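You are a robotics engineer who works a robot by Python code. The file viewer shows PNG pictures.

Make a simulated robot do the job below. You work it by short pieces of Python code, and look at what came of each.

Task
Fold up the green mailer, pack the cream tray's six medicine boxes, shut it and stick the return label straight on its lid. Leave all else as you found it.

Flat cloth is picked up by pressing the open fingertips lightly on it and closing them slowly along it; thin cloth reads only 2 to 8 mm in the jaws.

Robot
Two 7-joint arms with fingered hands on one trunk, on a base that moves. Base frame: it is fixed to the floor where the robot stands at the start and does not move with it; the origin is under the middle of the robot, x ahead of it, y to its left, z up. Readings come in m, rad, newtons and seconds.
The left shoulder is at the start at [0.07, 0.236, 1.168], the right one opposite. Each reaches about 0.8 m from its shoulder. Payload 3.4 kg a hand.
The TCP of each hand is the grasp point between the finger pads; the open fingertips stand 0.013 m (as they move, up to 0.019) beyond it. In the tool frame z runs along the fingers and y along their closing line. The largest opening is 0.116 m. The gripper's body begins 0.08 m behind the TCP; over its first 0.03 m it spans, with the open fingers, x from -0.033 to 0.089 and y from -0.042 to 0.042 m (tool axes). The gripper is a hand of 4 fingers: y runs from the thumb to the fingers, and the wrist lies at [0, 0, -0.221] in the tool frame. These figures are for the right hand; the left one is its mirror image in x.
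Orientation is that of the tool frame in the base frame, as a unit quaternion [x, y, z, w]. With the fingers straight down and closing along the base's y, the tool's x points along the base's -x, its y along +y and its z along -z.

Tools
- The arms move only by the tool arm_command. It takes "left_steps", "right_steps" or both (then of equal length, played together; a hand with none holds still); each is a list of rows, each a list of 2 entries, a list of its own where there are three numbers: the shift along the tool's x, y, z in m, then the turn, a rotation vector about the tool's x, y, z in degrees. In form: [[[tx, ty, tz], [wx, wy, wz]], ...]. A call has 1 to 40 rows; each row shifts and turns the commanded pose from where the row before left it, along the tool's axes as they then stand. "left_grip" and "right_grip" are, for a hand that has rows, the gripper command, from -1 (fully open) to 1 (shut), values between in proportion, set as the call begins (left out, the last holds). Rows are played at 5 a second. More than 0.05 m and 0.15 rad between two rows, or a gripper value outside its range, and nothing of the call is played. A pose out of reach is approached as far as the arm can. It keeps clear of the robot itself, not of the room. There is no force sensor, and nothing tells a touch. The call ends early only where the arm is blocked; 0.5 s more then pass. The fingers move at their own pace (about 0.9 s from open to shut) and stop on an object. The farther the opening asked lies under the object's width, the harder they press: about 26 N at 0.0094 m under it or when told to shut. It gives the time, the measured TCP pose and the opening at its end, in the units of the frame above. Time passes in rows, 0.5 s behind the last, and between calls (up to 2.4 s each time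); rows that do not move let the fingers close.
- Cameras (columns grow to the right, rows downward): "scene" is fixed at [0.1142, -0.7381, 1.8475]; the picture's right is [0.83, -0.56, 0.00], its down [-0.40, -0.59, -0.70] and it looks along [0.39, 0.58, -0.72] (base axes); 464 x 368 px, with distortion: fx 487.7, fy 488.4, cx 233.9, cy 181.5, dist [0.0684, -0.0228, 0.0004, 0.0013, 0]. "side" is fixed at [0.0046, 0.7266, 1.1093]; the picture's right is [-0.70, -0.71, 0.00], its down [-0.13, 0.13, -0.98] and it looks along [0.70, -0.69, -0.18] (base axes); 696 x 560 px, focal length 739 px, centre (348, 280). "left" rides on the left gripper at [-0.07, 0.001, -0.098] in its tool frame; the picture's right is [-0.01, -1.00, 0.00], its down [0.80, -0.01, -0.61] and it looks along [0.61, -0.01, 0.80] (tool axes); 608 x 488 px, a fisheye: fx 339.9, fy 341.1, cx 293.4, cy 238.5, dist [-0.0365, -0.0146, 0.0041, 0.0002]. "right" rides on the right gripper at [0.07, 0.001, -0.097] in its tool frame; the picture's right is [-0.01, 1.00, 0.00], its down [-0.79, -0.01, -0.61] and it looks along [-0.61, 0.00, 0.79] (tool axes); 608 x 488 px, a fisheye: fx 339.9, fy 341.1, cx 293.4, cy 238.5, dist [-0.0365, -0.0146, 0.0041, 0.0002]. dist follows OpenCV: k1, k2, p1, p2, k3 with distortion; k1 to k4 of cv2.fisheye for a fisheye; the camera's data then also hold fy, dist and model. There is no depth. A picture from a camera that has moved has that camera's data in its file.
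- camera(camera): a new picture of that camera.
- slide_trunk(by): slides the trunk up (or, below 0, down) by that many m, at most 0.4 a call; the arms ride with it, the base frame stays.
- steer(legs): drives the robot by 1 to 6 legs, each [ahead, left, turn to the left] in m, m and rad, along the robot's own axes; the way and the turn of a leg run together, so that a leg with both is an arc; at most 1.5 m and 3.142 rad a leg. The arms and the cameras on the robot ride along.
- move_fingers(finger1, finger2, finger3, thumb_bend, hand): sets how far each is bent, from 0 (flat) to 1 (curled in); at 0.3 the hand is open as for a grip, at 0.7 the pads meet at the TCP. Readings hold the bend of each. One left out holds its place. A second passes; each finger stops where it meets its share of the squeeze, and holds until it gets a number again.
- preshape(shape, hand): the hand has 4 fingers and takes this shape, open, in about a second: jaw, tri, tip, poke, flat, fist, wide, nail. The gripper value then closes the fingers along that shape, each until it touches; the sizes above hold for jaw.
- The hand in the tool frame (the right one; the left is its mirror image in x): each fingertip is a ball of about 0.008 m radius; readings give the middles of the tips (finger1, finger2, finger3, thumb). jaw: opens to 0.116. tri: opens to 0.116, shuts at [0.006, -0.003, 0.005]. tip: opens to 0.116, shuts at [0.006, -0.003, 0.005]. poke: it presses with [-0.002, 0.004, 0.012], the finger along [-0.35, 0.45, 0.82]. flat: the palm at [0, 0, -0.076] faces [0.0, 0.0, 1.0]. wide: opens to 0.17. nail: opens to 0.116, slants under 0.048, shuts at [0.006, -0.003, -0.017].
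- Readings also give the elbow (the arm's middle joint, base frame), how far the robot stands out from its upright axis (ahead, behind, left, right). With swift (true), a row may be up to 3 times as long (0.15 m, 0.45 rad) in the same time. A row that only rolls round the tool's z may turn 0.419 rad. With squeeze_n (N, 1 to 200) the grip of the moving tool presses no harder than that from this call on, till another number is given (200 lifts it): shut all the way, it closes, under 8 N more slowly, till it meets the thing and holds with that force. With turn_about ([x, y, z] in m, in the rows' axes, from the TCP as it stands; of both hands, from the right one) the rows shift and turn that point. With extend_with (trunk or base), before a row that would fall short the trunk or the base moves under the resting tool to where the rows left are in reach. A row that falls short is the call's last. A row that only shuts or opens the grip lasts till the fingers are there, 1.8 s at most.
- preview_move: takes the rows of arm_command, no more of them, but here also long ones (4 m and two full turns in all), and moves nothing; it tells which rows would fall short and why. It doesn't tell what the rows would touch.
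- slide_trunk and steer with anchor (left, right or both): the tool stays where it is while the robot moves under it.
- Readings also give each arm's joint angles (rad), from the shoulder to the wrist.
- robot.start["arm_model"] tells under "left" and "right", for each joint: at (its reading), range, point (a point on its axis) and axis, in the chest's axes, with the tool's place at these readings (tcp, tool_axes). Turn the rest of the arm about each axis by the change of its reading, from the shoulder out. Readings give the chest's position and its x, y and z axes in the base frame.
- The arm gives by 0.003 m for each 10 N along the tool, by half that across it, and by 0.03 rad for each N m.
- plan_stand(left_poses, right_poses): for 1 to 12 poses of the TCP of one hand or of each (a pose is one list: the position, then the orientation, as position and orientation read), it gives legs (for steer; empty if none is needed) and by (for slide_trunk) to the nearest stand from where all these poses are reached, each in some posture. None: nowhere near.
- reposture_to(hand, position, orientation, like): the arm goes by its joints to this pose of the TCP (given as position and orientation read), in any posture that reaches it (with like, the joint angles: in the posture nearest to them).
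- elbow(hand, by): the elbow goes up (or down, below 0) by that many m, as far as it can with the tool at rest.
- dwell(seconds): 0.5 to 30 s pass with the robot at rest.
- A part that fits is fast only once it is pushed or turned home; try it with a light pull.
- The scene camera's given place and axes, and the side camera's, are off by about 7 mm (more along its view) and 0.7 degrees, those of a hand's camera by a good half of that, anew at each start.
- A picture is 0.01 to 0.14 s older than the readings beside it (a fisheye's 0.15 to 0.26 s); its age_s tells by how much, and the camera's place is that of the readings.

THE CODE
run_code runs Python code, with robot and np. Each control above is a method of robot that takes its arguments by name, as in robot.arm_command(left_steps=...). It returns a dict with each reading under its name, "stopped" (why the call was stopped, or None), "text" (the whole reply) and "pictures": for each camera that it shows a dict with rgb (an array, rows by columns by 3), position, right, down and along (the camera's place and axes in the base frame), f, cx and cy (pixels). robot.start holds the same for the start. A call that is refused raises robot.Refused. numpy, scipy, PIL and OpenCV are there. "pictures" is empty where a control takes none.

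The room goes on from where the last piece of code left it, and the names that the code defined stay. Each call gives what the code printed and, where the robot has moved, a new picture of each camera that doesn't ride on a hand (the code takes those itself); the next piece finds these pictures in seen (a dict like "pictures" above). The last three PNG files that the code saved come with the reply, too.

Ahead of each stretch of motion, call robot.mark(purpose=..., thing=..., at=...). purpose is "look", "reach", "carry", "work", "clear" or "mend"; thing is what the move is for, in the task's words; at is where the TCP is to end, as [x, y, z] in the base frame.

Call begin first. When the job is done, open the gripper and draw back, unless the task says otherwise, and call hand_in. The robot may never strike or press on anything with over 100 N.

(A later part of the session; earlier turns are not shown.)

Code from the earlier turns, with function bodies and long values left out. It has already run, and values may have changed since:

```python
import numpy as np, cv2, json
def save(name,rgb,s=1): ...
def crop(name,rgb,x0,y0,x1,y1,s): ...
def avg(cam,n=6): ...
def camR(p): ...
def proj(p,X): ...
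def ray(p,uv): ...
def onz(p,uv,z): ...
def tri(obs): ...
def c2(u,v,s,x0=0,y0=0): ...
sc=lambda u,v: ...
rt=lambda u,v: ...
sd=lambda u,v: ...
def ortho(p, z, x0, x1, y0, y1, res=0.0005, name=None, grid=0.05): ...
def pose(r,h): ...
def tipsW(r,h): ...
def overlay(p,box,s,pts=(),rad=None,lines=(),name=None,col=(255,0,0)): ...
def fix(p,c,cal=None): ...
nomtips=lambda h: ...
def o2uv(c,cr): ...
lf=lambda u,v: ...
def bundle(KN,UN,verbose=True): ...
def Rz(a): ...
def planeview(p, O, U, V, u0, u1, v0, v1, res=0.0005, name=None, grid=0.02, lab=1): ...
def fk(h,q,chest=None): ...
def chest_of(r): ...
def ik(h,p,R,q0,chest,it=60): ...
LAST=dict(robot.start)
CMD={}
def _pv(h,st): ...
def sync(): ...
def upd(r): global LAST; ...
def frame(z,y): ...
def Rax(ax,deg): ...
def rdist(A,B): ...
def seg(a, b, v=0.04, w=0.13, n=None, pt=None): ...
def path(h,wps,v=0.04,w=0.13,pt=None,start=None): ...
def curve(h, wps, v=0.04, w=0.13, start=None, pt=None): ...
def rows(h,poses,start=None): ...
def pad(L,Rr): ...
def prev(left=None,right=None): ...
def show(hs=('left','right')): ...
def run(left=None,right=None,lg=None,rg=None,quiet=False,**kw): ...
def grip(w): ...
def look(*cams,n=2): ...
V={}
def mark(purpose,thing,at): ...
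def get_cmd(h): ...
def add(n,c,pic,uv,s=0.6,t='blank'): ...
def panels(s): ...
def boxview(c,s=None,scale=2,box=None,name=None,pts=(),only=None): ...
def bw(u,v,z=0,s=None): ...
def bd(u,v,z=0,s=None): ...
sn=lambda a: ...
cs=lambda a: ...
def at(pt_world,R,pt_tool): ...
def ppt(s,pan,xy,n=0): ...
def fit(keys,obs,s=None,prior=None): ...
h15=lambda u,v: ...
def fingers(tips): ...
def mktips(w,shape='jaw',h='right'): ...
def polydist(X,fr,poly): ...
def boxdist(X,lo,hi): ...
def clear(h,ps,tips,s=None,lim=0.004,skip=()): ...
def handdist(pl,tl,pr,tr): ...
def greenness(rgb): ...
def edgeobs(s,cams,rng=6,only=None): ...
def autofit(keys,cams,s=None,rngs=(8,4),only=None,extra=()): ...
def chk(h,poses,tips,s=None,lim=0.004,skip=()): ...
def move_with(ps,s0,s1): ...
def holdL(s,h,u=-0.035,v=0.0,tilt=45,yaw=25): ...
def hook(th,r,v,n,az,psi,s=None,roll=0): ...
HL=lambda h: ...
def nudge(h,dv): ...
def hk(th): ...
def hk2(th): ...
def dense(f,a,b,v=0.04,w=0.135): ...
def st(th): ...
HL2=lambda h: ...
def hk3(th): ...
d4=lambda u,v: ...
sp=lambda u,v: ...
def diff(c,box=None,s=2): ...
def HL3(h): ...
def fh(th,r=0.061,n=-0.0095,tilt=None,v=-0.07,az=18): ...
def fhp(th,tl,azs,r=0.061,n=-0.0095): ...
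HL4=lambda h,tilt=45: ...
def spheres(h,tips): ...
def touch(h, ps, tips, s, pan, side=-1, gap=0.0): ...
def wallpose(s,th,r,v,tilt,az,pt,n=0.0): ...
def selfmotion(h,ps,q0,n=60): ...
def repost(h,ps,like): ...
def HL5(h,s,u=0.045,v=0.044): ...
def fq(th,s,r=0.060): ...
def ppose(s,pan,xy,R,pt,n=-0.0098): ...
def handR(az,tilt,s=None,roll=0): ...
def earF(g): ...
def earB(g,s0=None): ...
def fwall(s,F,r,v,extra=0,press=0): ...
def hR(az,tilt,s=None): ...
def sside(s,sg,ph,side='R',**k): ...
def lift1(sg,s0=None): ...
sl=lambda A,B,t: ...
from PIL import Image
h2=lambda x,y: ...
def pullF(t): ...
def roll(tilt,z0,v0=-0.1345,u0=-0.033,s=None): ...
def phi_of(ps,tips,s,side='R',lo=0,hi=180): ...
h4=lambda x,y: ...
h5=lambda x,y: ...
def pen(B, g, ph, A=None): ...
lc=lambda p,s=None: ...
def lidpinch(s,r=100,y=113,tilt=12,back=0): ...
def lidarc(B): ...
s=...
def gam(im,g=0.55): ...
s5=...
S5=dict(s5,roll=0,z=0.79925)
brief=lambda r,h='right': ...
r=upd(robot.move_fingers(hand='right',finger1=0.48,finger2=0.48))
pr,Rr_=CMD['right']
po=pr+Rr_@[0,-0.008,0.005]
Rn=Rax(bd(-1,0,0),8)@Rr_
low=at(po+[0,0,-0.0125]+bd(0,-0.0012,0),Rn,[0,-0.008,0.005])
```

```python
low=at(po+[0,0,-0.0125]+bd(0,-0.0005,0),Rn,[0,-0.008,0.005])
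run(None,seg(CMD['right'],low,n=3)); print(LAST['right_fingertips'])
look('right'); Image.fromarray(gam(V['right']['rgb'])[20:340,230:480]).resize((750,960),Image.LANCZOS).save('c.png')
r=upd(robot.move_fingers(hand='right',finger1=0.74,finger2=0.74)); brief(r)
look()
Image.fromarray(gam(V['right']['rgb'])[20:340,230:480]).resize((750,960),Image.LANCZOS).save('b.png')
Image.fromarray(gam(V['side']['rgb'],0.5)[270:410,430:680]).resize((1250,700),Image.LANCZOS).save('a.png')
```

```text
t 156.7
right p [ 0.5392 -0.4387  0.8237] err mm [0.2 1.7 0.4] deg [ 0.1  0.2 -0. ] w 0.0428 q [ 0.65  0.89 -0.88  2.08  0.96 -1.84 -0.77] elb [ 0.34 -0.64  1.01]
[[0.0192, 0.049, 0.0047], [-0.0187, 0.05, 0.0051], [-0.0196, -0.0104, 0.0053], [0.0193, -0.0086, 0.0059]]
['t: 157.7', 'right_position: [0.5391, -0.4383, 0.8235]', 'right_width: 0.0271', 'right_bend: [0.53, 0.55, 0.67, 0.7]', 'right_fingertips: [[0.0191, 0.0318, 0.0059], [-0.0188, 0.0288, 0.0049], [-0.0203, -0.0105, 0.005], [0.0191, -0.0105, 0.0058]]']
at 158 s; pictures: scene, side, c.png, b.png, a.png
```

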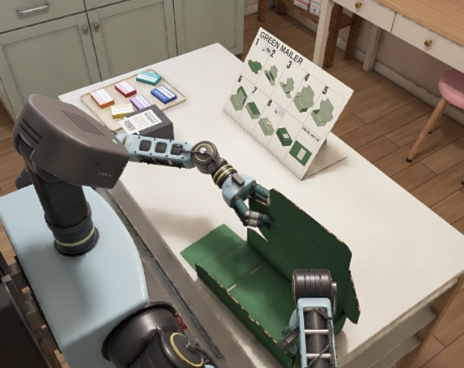

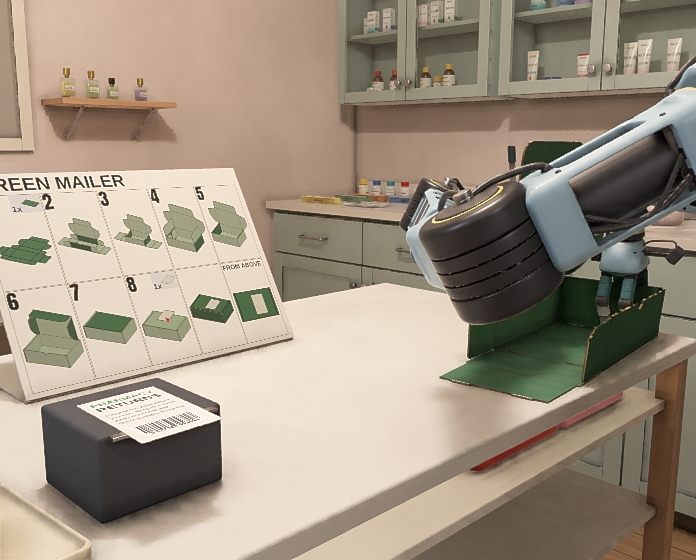

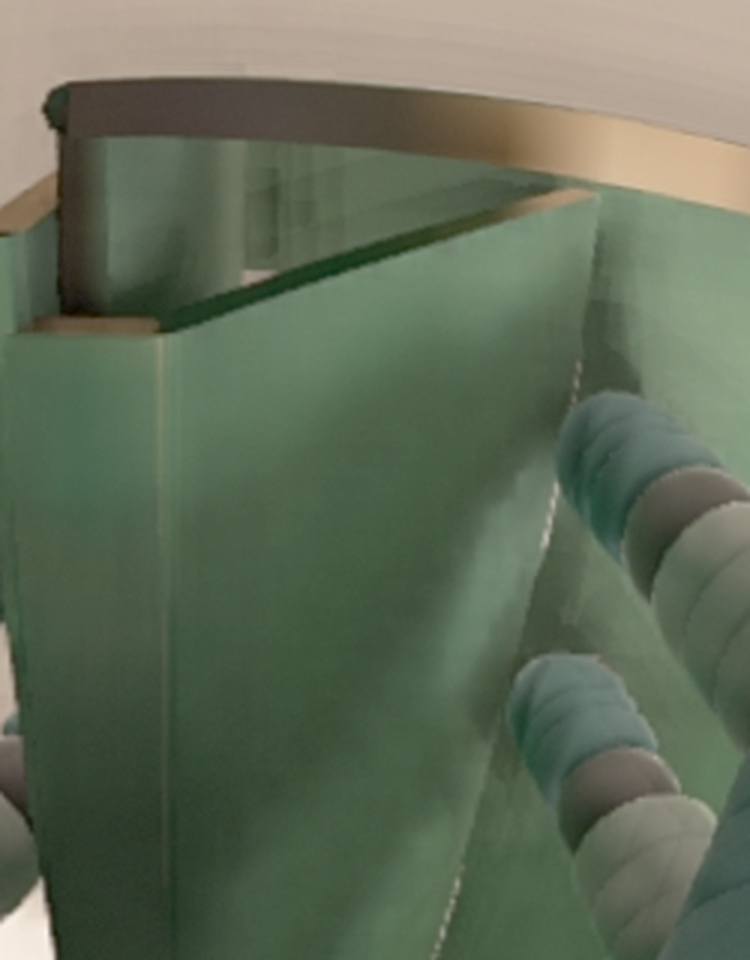

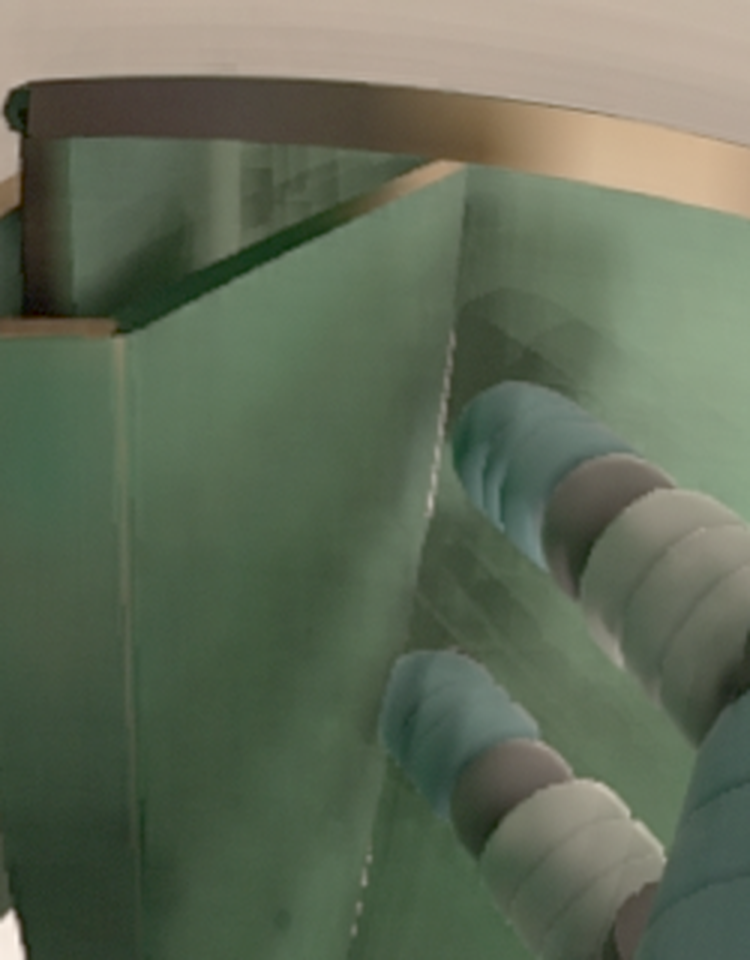

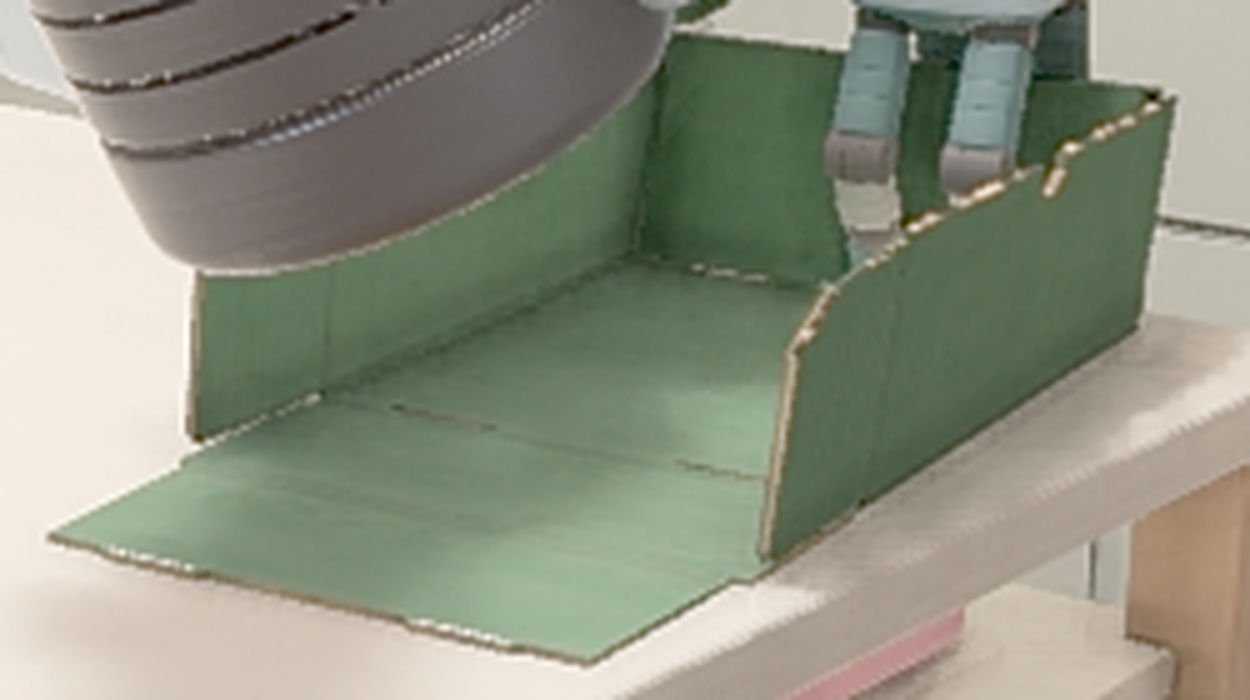

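```python
r=upd(robot.move_fingers(hand='right',finger1=0.76,finger2=0.76)); brief(r)
look()
Image.fromarray(gam(V['right']['rgb'])[20:340,200:450]).resize((750,960),Image.LANCZOS).save('b.png')
Image.fromarray(gam(V['side']['rgb'],0.5)[270:410,430:680]).resize((1250,700),Image.LANCZOS).save('a.png')
```

```text
['t: 158.7', 'right_position: [0.5395, -0.4383, 0.8235]', 'right_width: 0.0215', 'right_bend: [0.58, 0.57, 0.66, 0.7]', 'right_fingertips: [[0.0193, 0.025, 0.0062], [-0.0191, 0.0248, 0.0065], [-0.0189, -0.013, 0.0061], [0.0195, -0.0118, 0.0079]]']
at 159 s; pictures: scene, side, b.png, a.png
```

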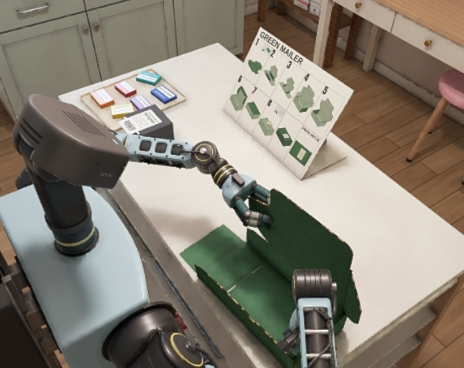

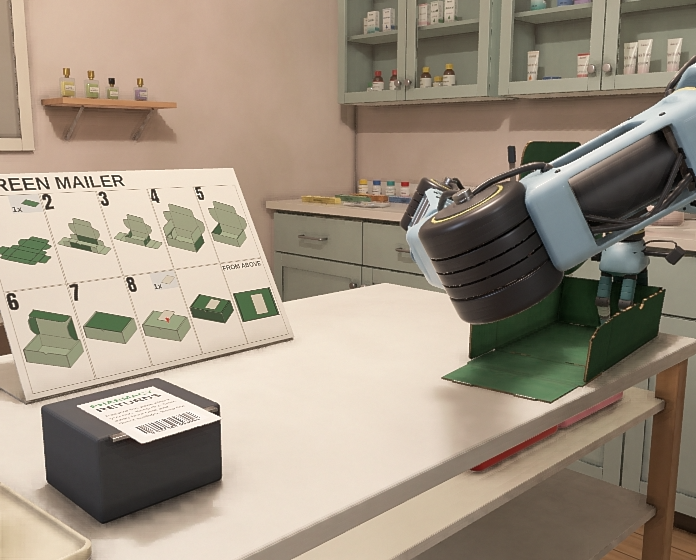

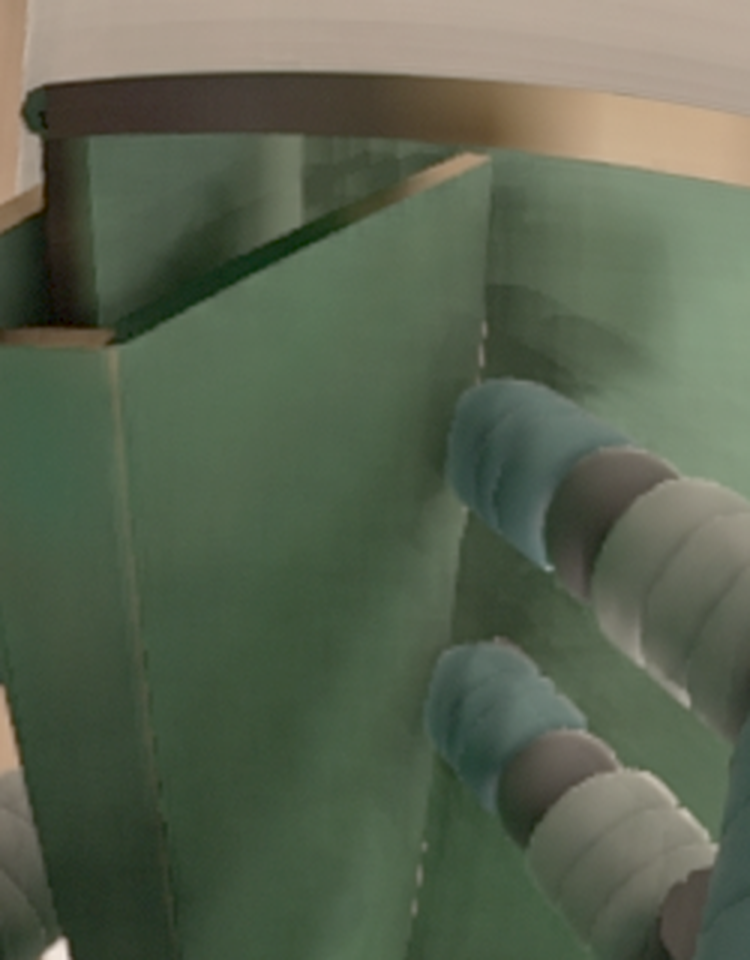

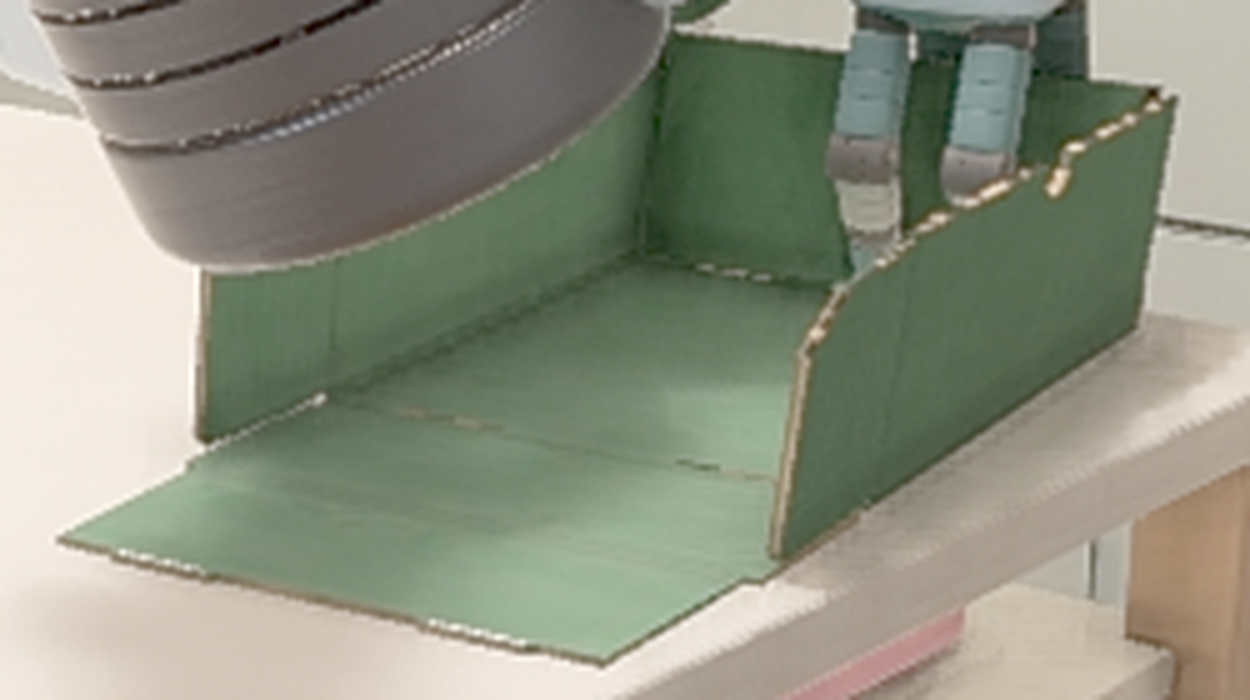

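```python
pr,Rr_=CMD['right']; pt=np.array([0,-0.0124,0.007]); po=pr+Rr_@pt
up=at(po+[0,0,-0.001],Rax(bd(1,0,0),8)@Rr_,pt)
mark('work','right side wall of the mailer',up[0])
run(None,seg(CMD['right'],up,n=4)+[up]); brief(LAST); show(('left',))
look()
Image.fromarray(gam(V['right']['rgb'])[20:340,200:450]).resize((750,960),Image.LANCZOS).save('b.png')
Image.fromarray(gam(V['side']['rgb'],0.5)[270:410,430:680]).resize((1250,700),Image.LANCZOS).save('a.png')
```

```text
t 160.6
right p [ 0.5393 -0.4388  0.8239] err mm [ 0.2  2.4 -0.2] deg [-0.1 -0.  -0. ] w 0.019 q [ 0.6   0.96 -0.8   2.08  1.08 -1.72 -0.83] elb [ 0.32 -0.65  1.02]
['t: 160.6', 'right_position: [0.5393, -0.4388, 0.8239]', 'right_width: 0.019', 'right_bend: [0.6, 0.59, 0.67, 0.7]', 'right_fingertips: [[0.0197, 0.023, 0.0052], [-0.0189, 0.023, 0.0077], [-0.0185, -0.0127, 0.006], [0.0195, -0.011, 0.0061]]', "right joints allow a turn about the tool's z of: [4.014, -2.269]"]
left p [ 0.6034 -0.1907  0.9789] err mm [-0.7  0.2  1.6] deg [ 0.2  0.3 -0.1] w 0.0 q [ 0.73  0.91 -0.96  1.91 -0.92  0.64  0.24] elb [0.35 0.23 1.02]
at 161 s; pictures: scene, side, b.png, a.png
```

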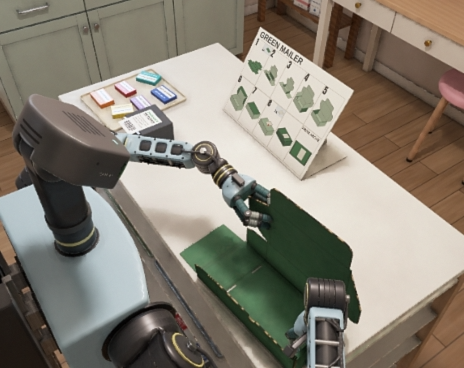

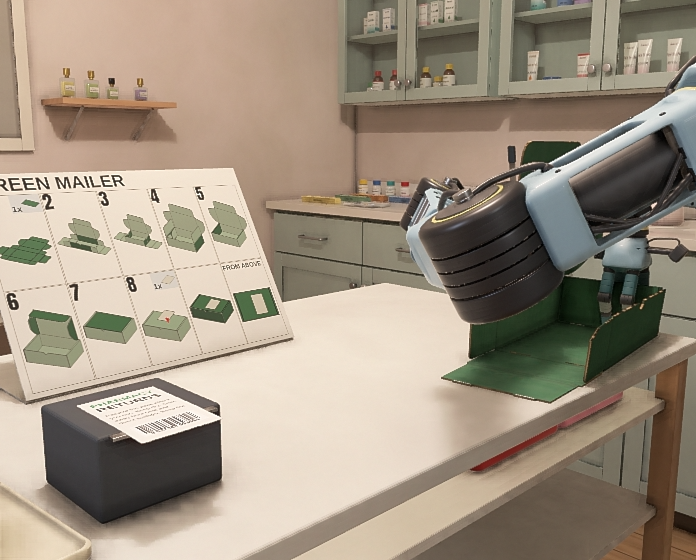

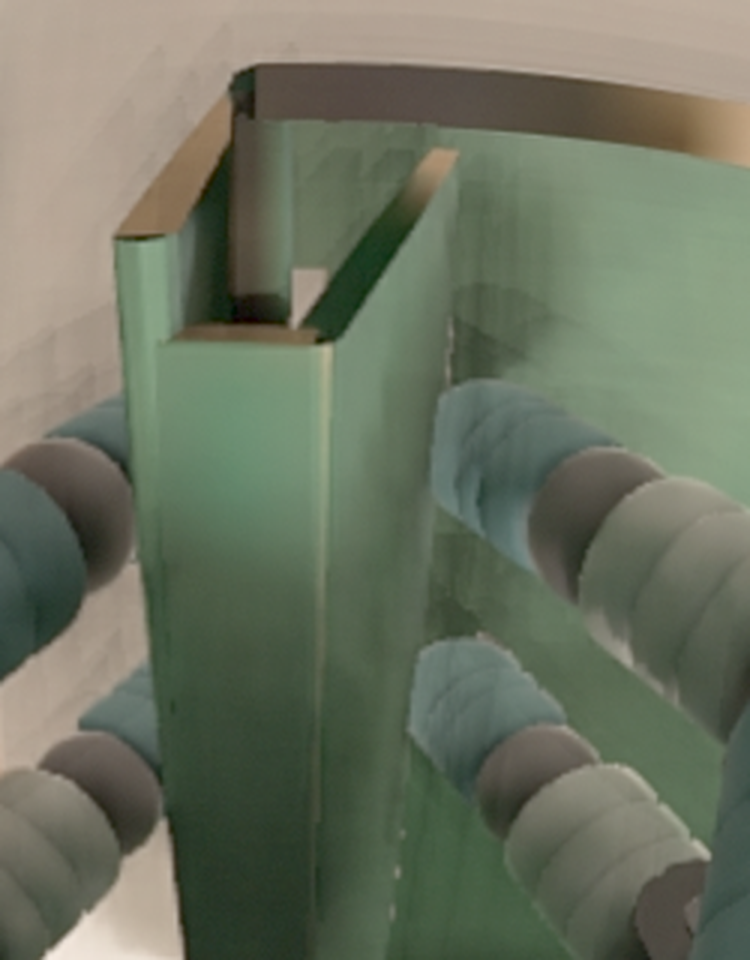

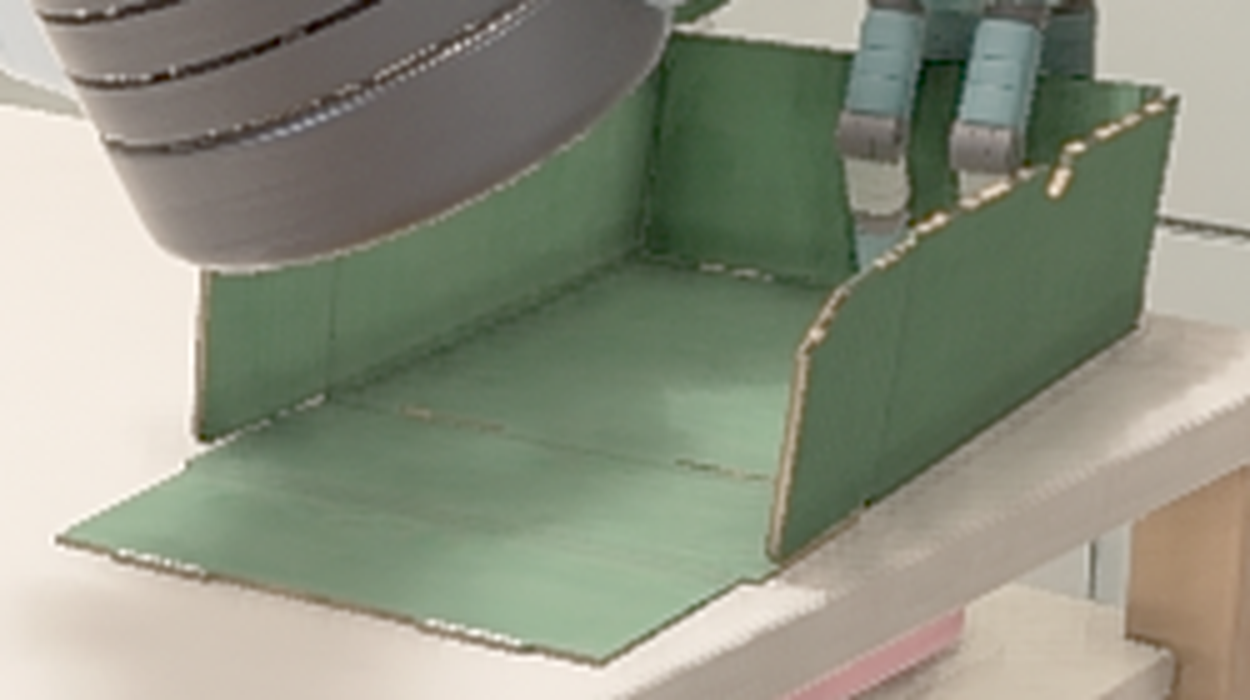

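```python
r=upd(robot.move_fingers(hand='right',finger1=0.85,finger2=0.85,finger3=0.75,thumb_bend=0.75)); brief(r)
look()
Image.fromarray(gam(V['right']['rgb'])[20:340,200:450]).resize((750,960),Image.LANCZOS).save('b.png')
Image.fromarray(gam(V['side']['rgb'],0.5)[270:410,430:680]).resize((1250,700),Image.LANCZOS).save('a.png')
```

```text
['t: 161.6', 'right_position: [0.5402, -0.4412, 0.8254]', 'right_width: 0.0146', 'right_bend: [0.61, 0.61, 0.69, 0.69]', 'right_fingertips: [[0.0195, 0.0212, 0.0054], [-0.0183, 0.0216, 0.0079], [-0.0193, -0.0095, 0.0055], [0.0186, -0.0088, 0.0038]]']
at 162 s; pictures: scene, side, b.png, a.png
```

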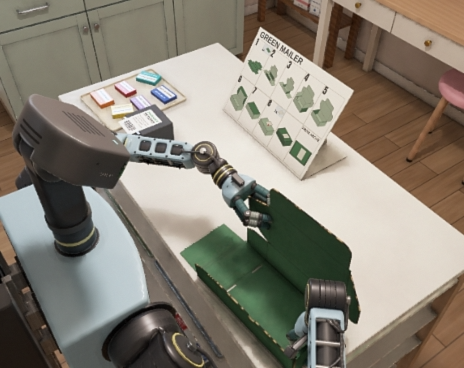

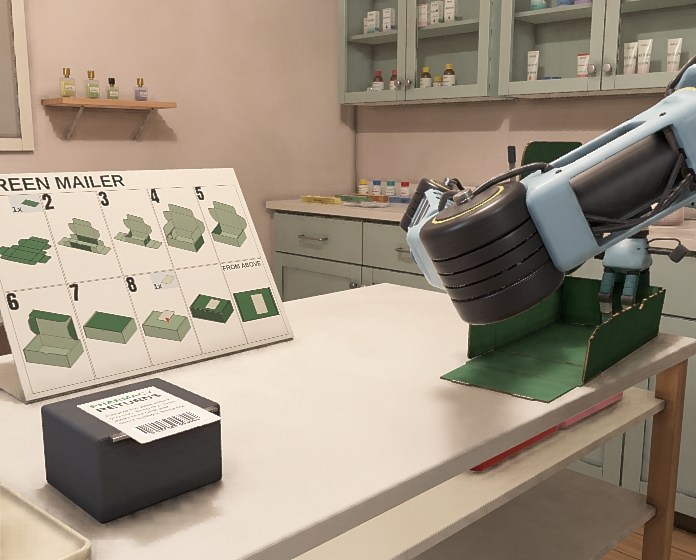

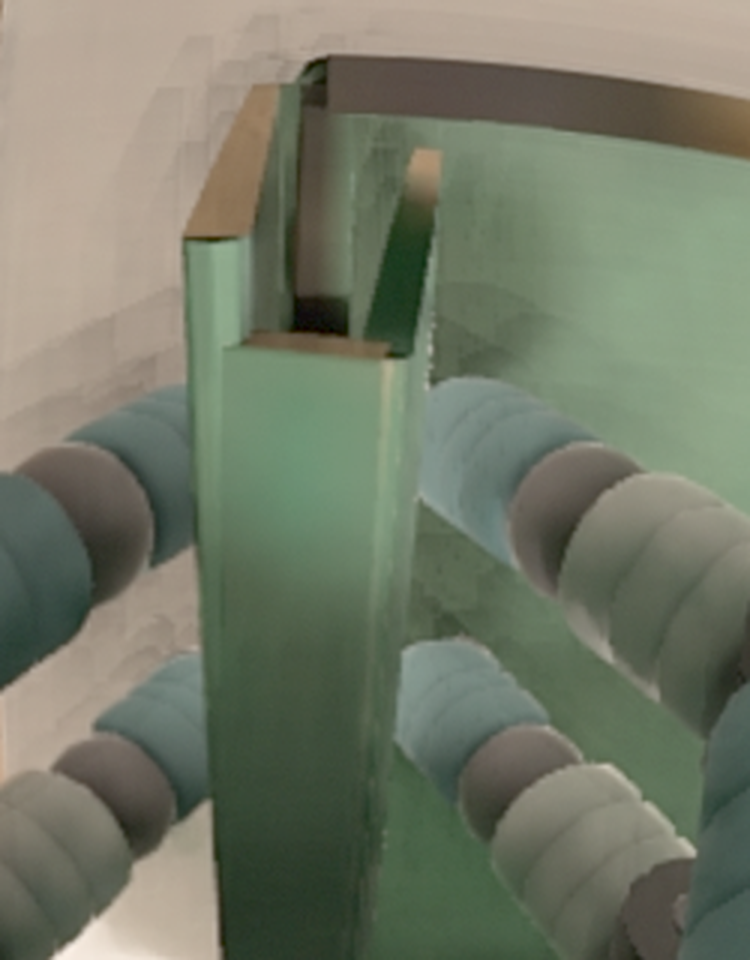

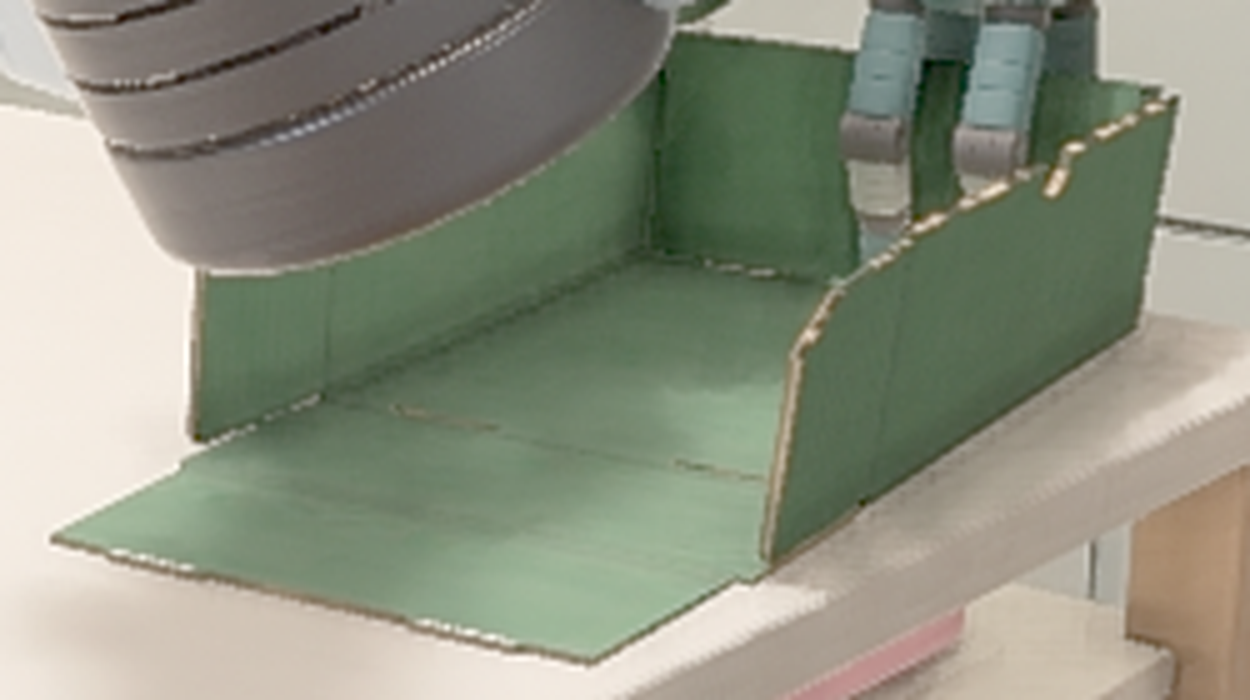

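```python
gapR=lambda h='right':round(float(np.mean(np.array(LAST[h+'_fingertips'])[:2,1])-np.mean(np.array(LAST[h+'_fingertips'])[2:,1]))*1000,1)
g0=gapR()
for i in range(3):
    r=upd(robot.move_fingers(hand='right',finger1=0.85,finger2=0.85,finger3=0.75,thumb_bend=0.75)); brief(r); g=gapR(); print(g)
    if g0-g<0.8 or 'click' in r['text'].lower(): break
    g0=g
look()
Image.fromarray(gam(V['right']['rgb'])[20:340,200:450]).resize((750,960),Image.LANCZOS).save('b.png')
Image.fromarray(gam(V['side']['rgb'],0.5)[270:410,430:680]).resize((1250,700),Image.LANCZOS).save('a.png')
```

```text
['t: 162.5', 'right_position: [0.5401, -0.4415, 0.825]', 'right_width: 0.01', 'right_bend: [0.63, 0.63, 0.7, 0.71]', 'right_fingertips: [[0.019, 0.0163, 0.0061], [-0.0182, 0.0168, 0.0062], [-0.0185, -0.0085, 0.0039], [0.0185, -0.0064, 0.0046]]']
24.0
['t: 163.5', 'right_position: [0.5395, -0.441, 0.8238]', 'right_width: 0.0048', 'right_bend: [0.64, 0.65, 0.71, 0.74]', 'right_fingertips: [[0.0192, 0.0164, 0.0057], [-0.0185, 0.0146, 0.0053], [-0.0198, -0.0063, 0.0034], [0.0185, -0.0043, 0.0016]]']
20.8
['t: 164.4', 'right_position: [0.5395, -0.4409, 0.8238]', 'right_width: 0.0047', 'right_bend: [0.65, 0.66, 0.71, 0.73]', 'right_fingertips: [[0.0192, 0.0147, 0.0045], [-0.0189, 0.0141, 0.0057], [-0.0198, -0.0063, 0.0034], [0.019, -0.0035, 0.0029]]']
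19.3
at 164 s; pictures: scene, side, b.png, a.png
```

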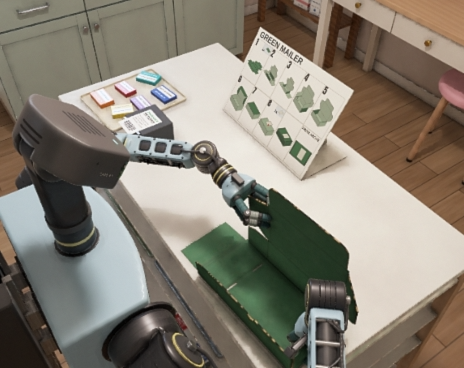

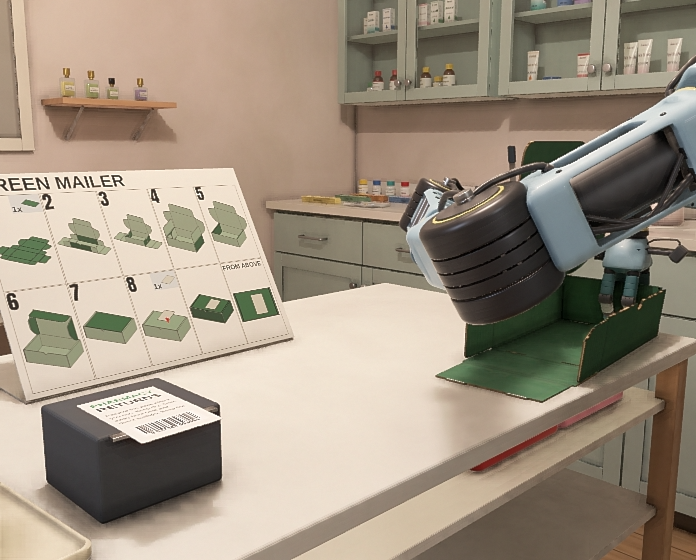

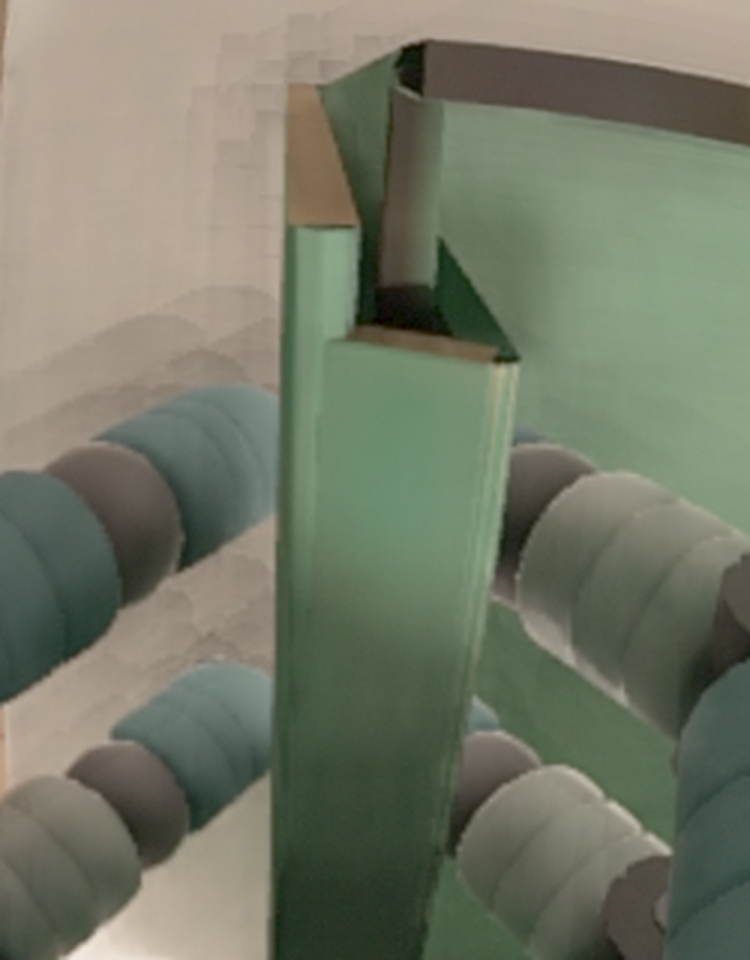

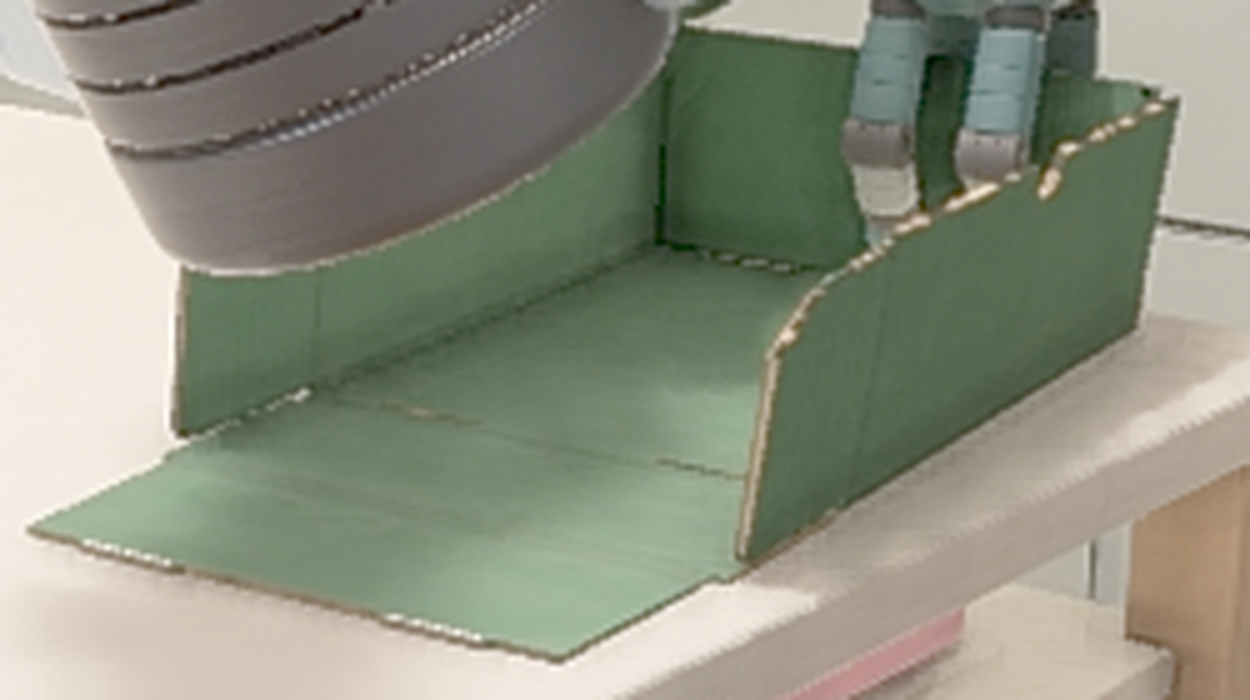

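```python
pr,Rr_=CMD['right']; pt=np.array([0,-0.005,0.004]); po=pr+Rr_@pt
dn=at(po+[0,0,-0.005]+bd(0,-0.003,0),Rax(bd(-1,0,0),8)@Rr_,pt)
mark('work','right side wall of the mailer',dn[0])
run(None,seg(CMD['right'],dn,n=4)); brief(LAST); show(('left',))
look()
Image.fromarray(gam(V['right']['rgb'])[20:340,200:450]).resize((750,960),Image.LANCZOS).save('b.png')
Image.fromarray(gam(V['side']['rgb'],0.5)[270:410,430:680]).resize((1250,700),Image.LANCZOS).save('a.png')
```

```text
t 165.8
right p [ 0.5391 -0.4427  0.8222] err mm [-0.3  1.   3.8] deg [0.4 0.1 0.2] w 0.0058 q [ 0.64  0.9  -0.88  2.08  0.96 -1.82 -0.78] elb [ 0.34 -0.64  1.01]
['t: 165.8', 'right_position: [0.5391, -0.4427, 0.8222]', 'right_width: 0.0058', 'right_bend: [0.65, 0.65, 0.71, 0.73]', 'right_fingertips: [[0.0188, 0.015, 0.0033], [-0.019, 0.0145, 0.0055], [-0.0198, -0.0063, 0.0034], [0.0192, -0.0051, 0.0032]]', "right joints allow a turn about the tool's z of: [3.84, -2.269]"]
left p [ 0.6048 -0.1883  0.9782] err mm [0.7 2.6 0.9] deg [-0.1 -0.2  0. ] w 0.0 q [ 0.73  0.91 -0.96  1.91 -0.92  0.64  0.23] elb [0.34 0.23 1.02]
at 166 s; pictures: scene, side, b.png, a.png
```

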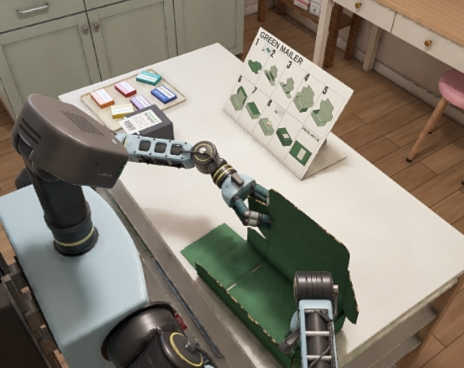

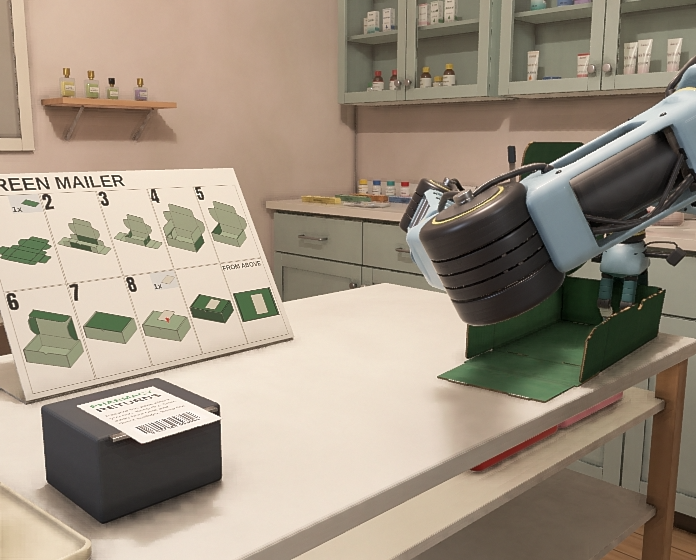

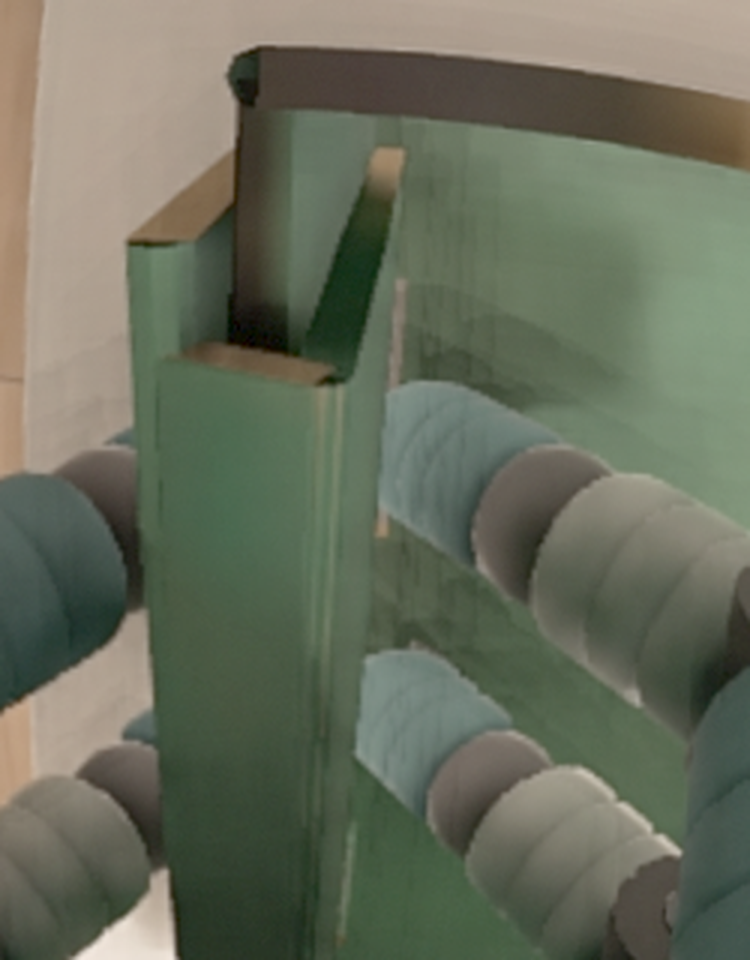

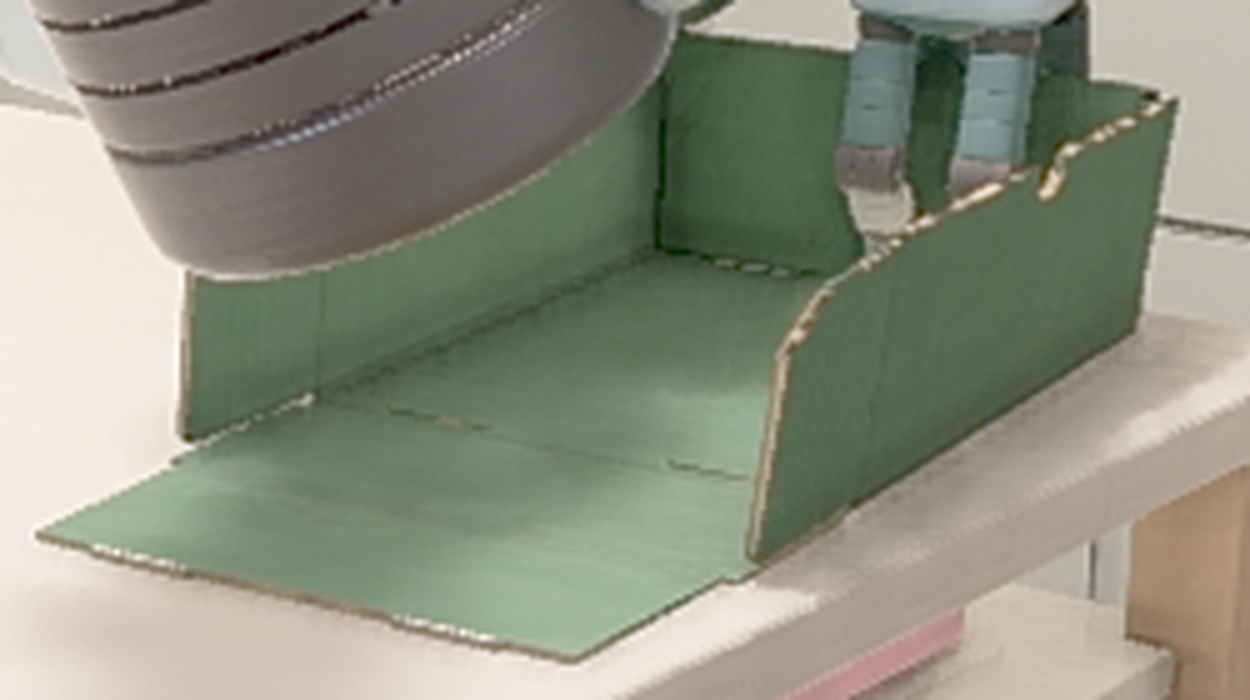

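```python
pr,Rr_=CMD['right']
dn=(pr+Rr_[:,2]*0.0+[0,0,-0.009],Rr_)
mark('work','right side wall of the mailer',dn[0])
run(None,seg(CMD['right'],dn,n=3)); brief(LAST)
look()
Image.fromarray(gam(V['right']['rgb'])[20:340,200:450]).resize((750,960),Image.LANCZOS).save('b.png')
Image.fromarray(gam(V['side']['rgb'],0.5)[270:410,430:680]).resize((1250,700),Image.LANCZOS).save('a.png')
```

```text
t 167.0
right p [ 0.5406 -0.4429  0.8211] err mm [ 1.2  0.8 11.7] deg [ 0.4 -0.1  0.2] w 0.0044 q [ 0.64  0.9  -0.88  2.07  0.96 -1.81 -0.79] elb [ 0.34 -0.64  1.01]
['t: 167.0', 'right_position: [0.5406, -0.4429, 0.8211]', 'right_width: 0.0044', 'right_bend: [0.66, 0.66, 0.71, 0.75]', 'right_fingertips: [[0.0193, 0.0146, 0.0032], [-0.019, 0.0145, 0.0055], [-0.0198, -0.0063, 0.0034], [0.0187, -0.0049, 0.0018]]', "right joints allow a turn about the tool's z of: [4.014, -2.269]"]
at 167 s; pictures: scene, side, b.png, a.png
```

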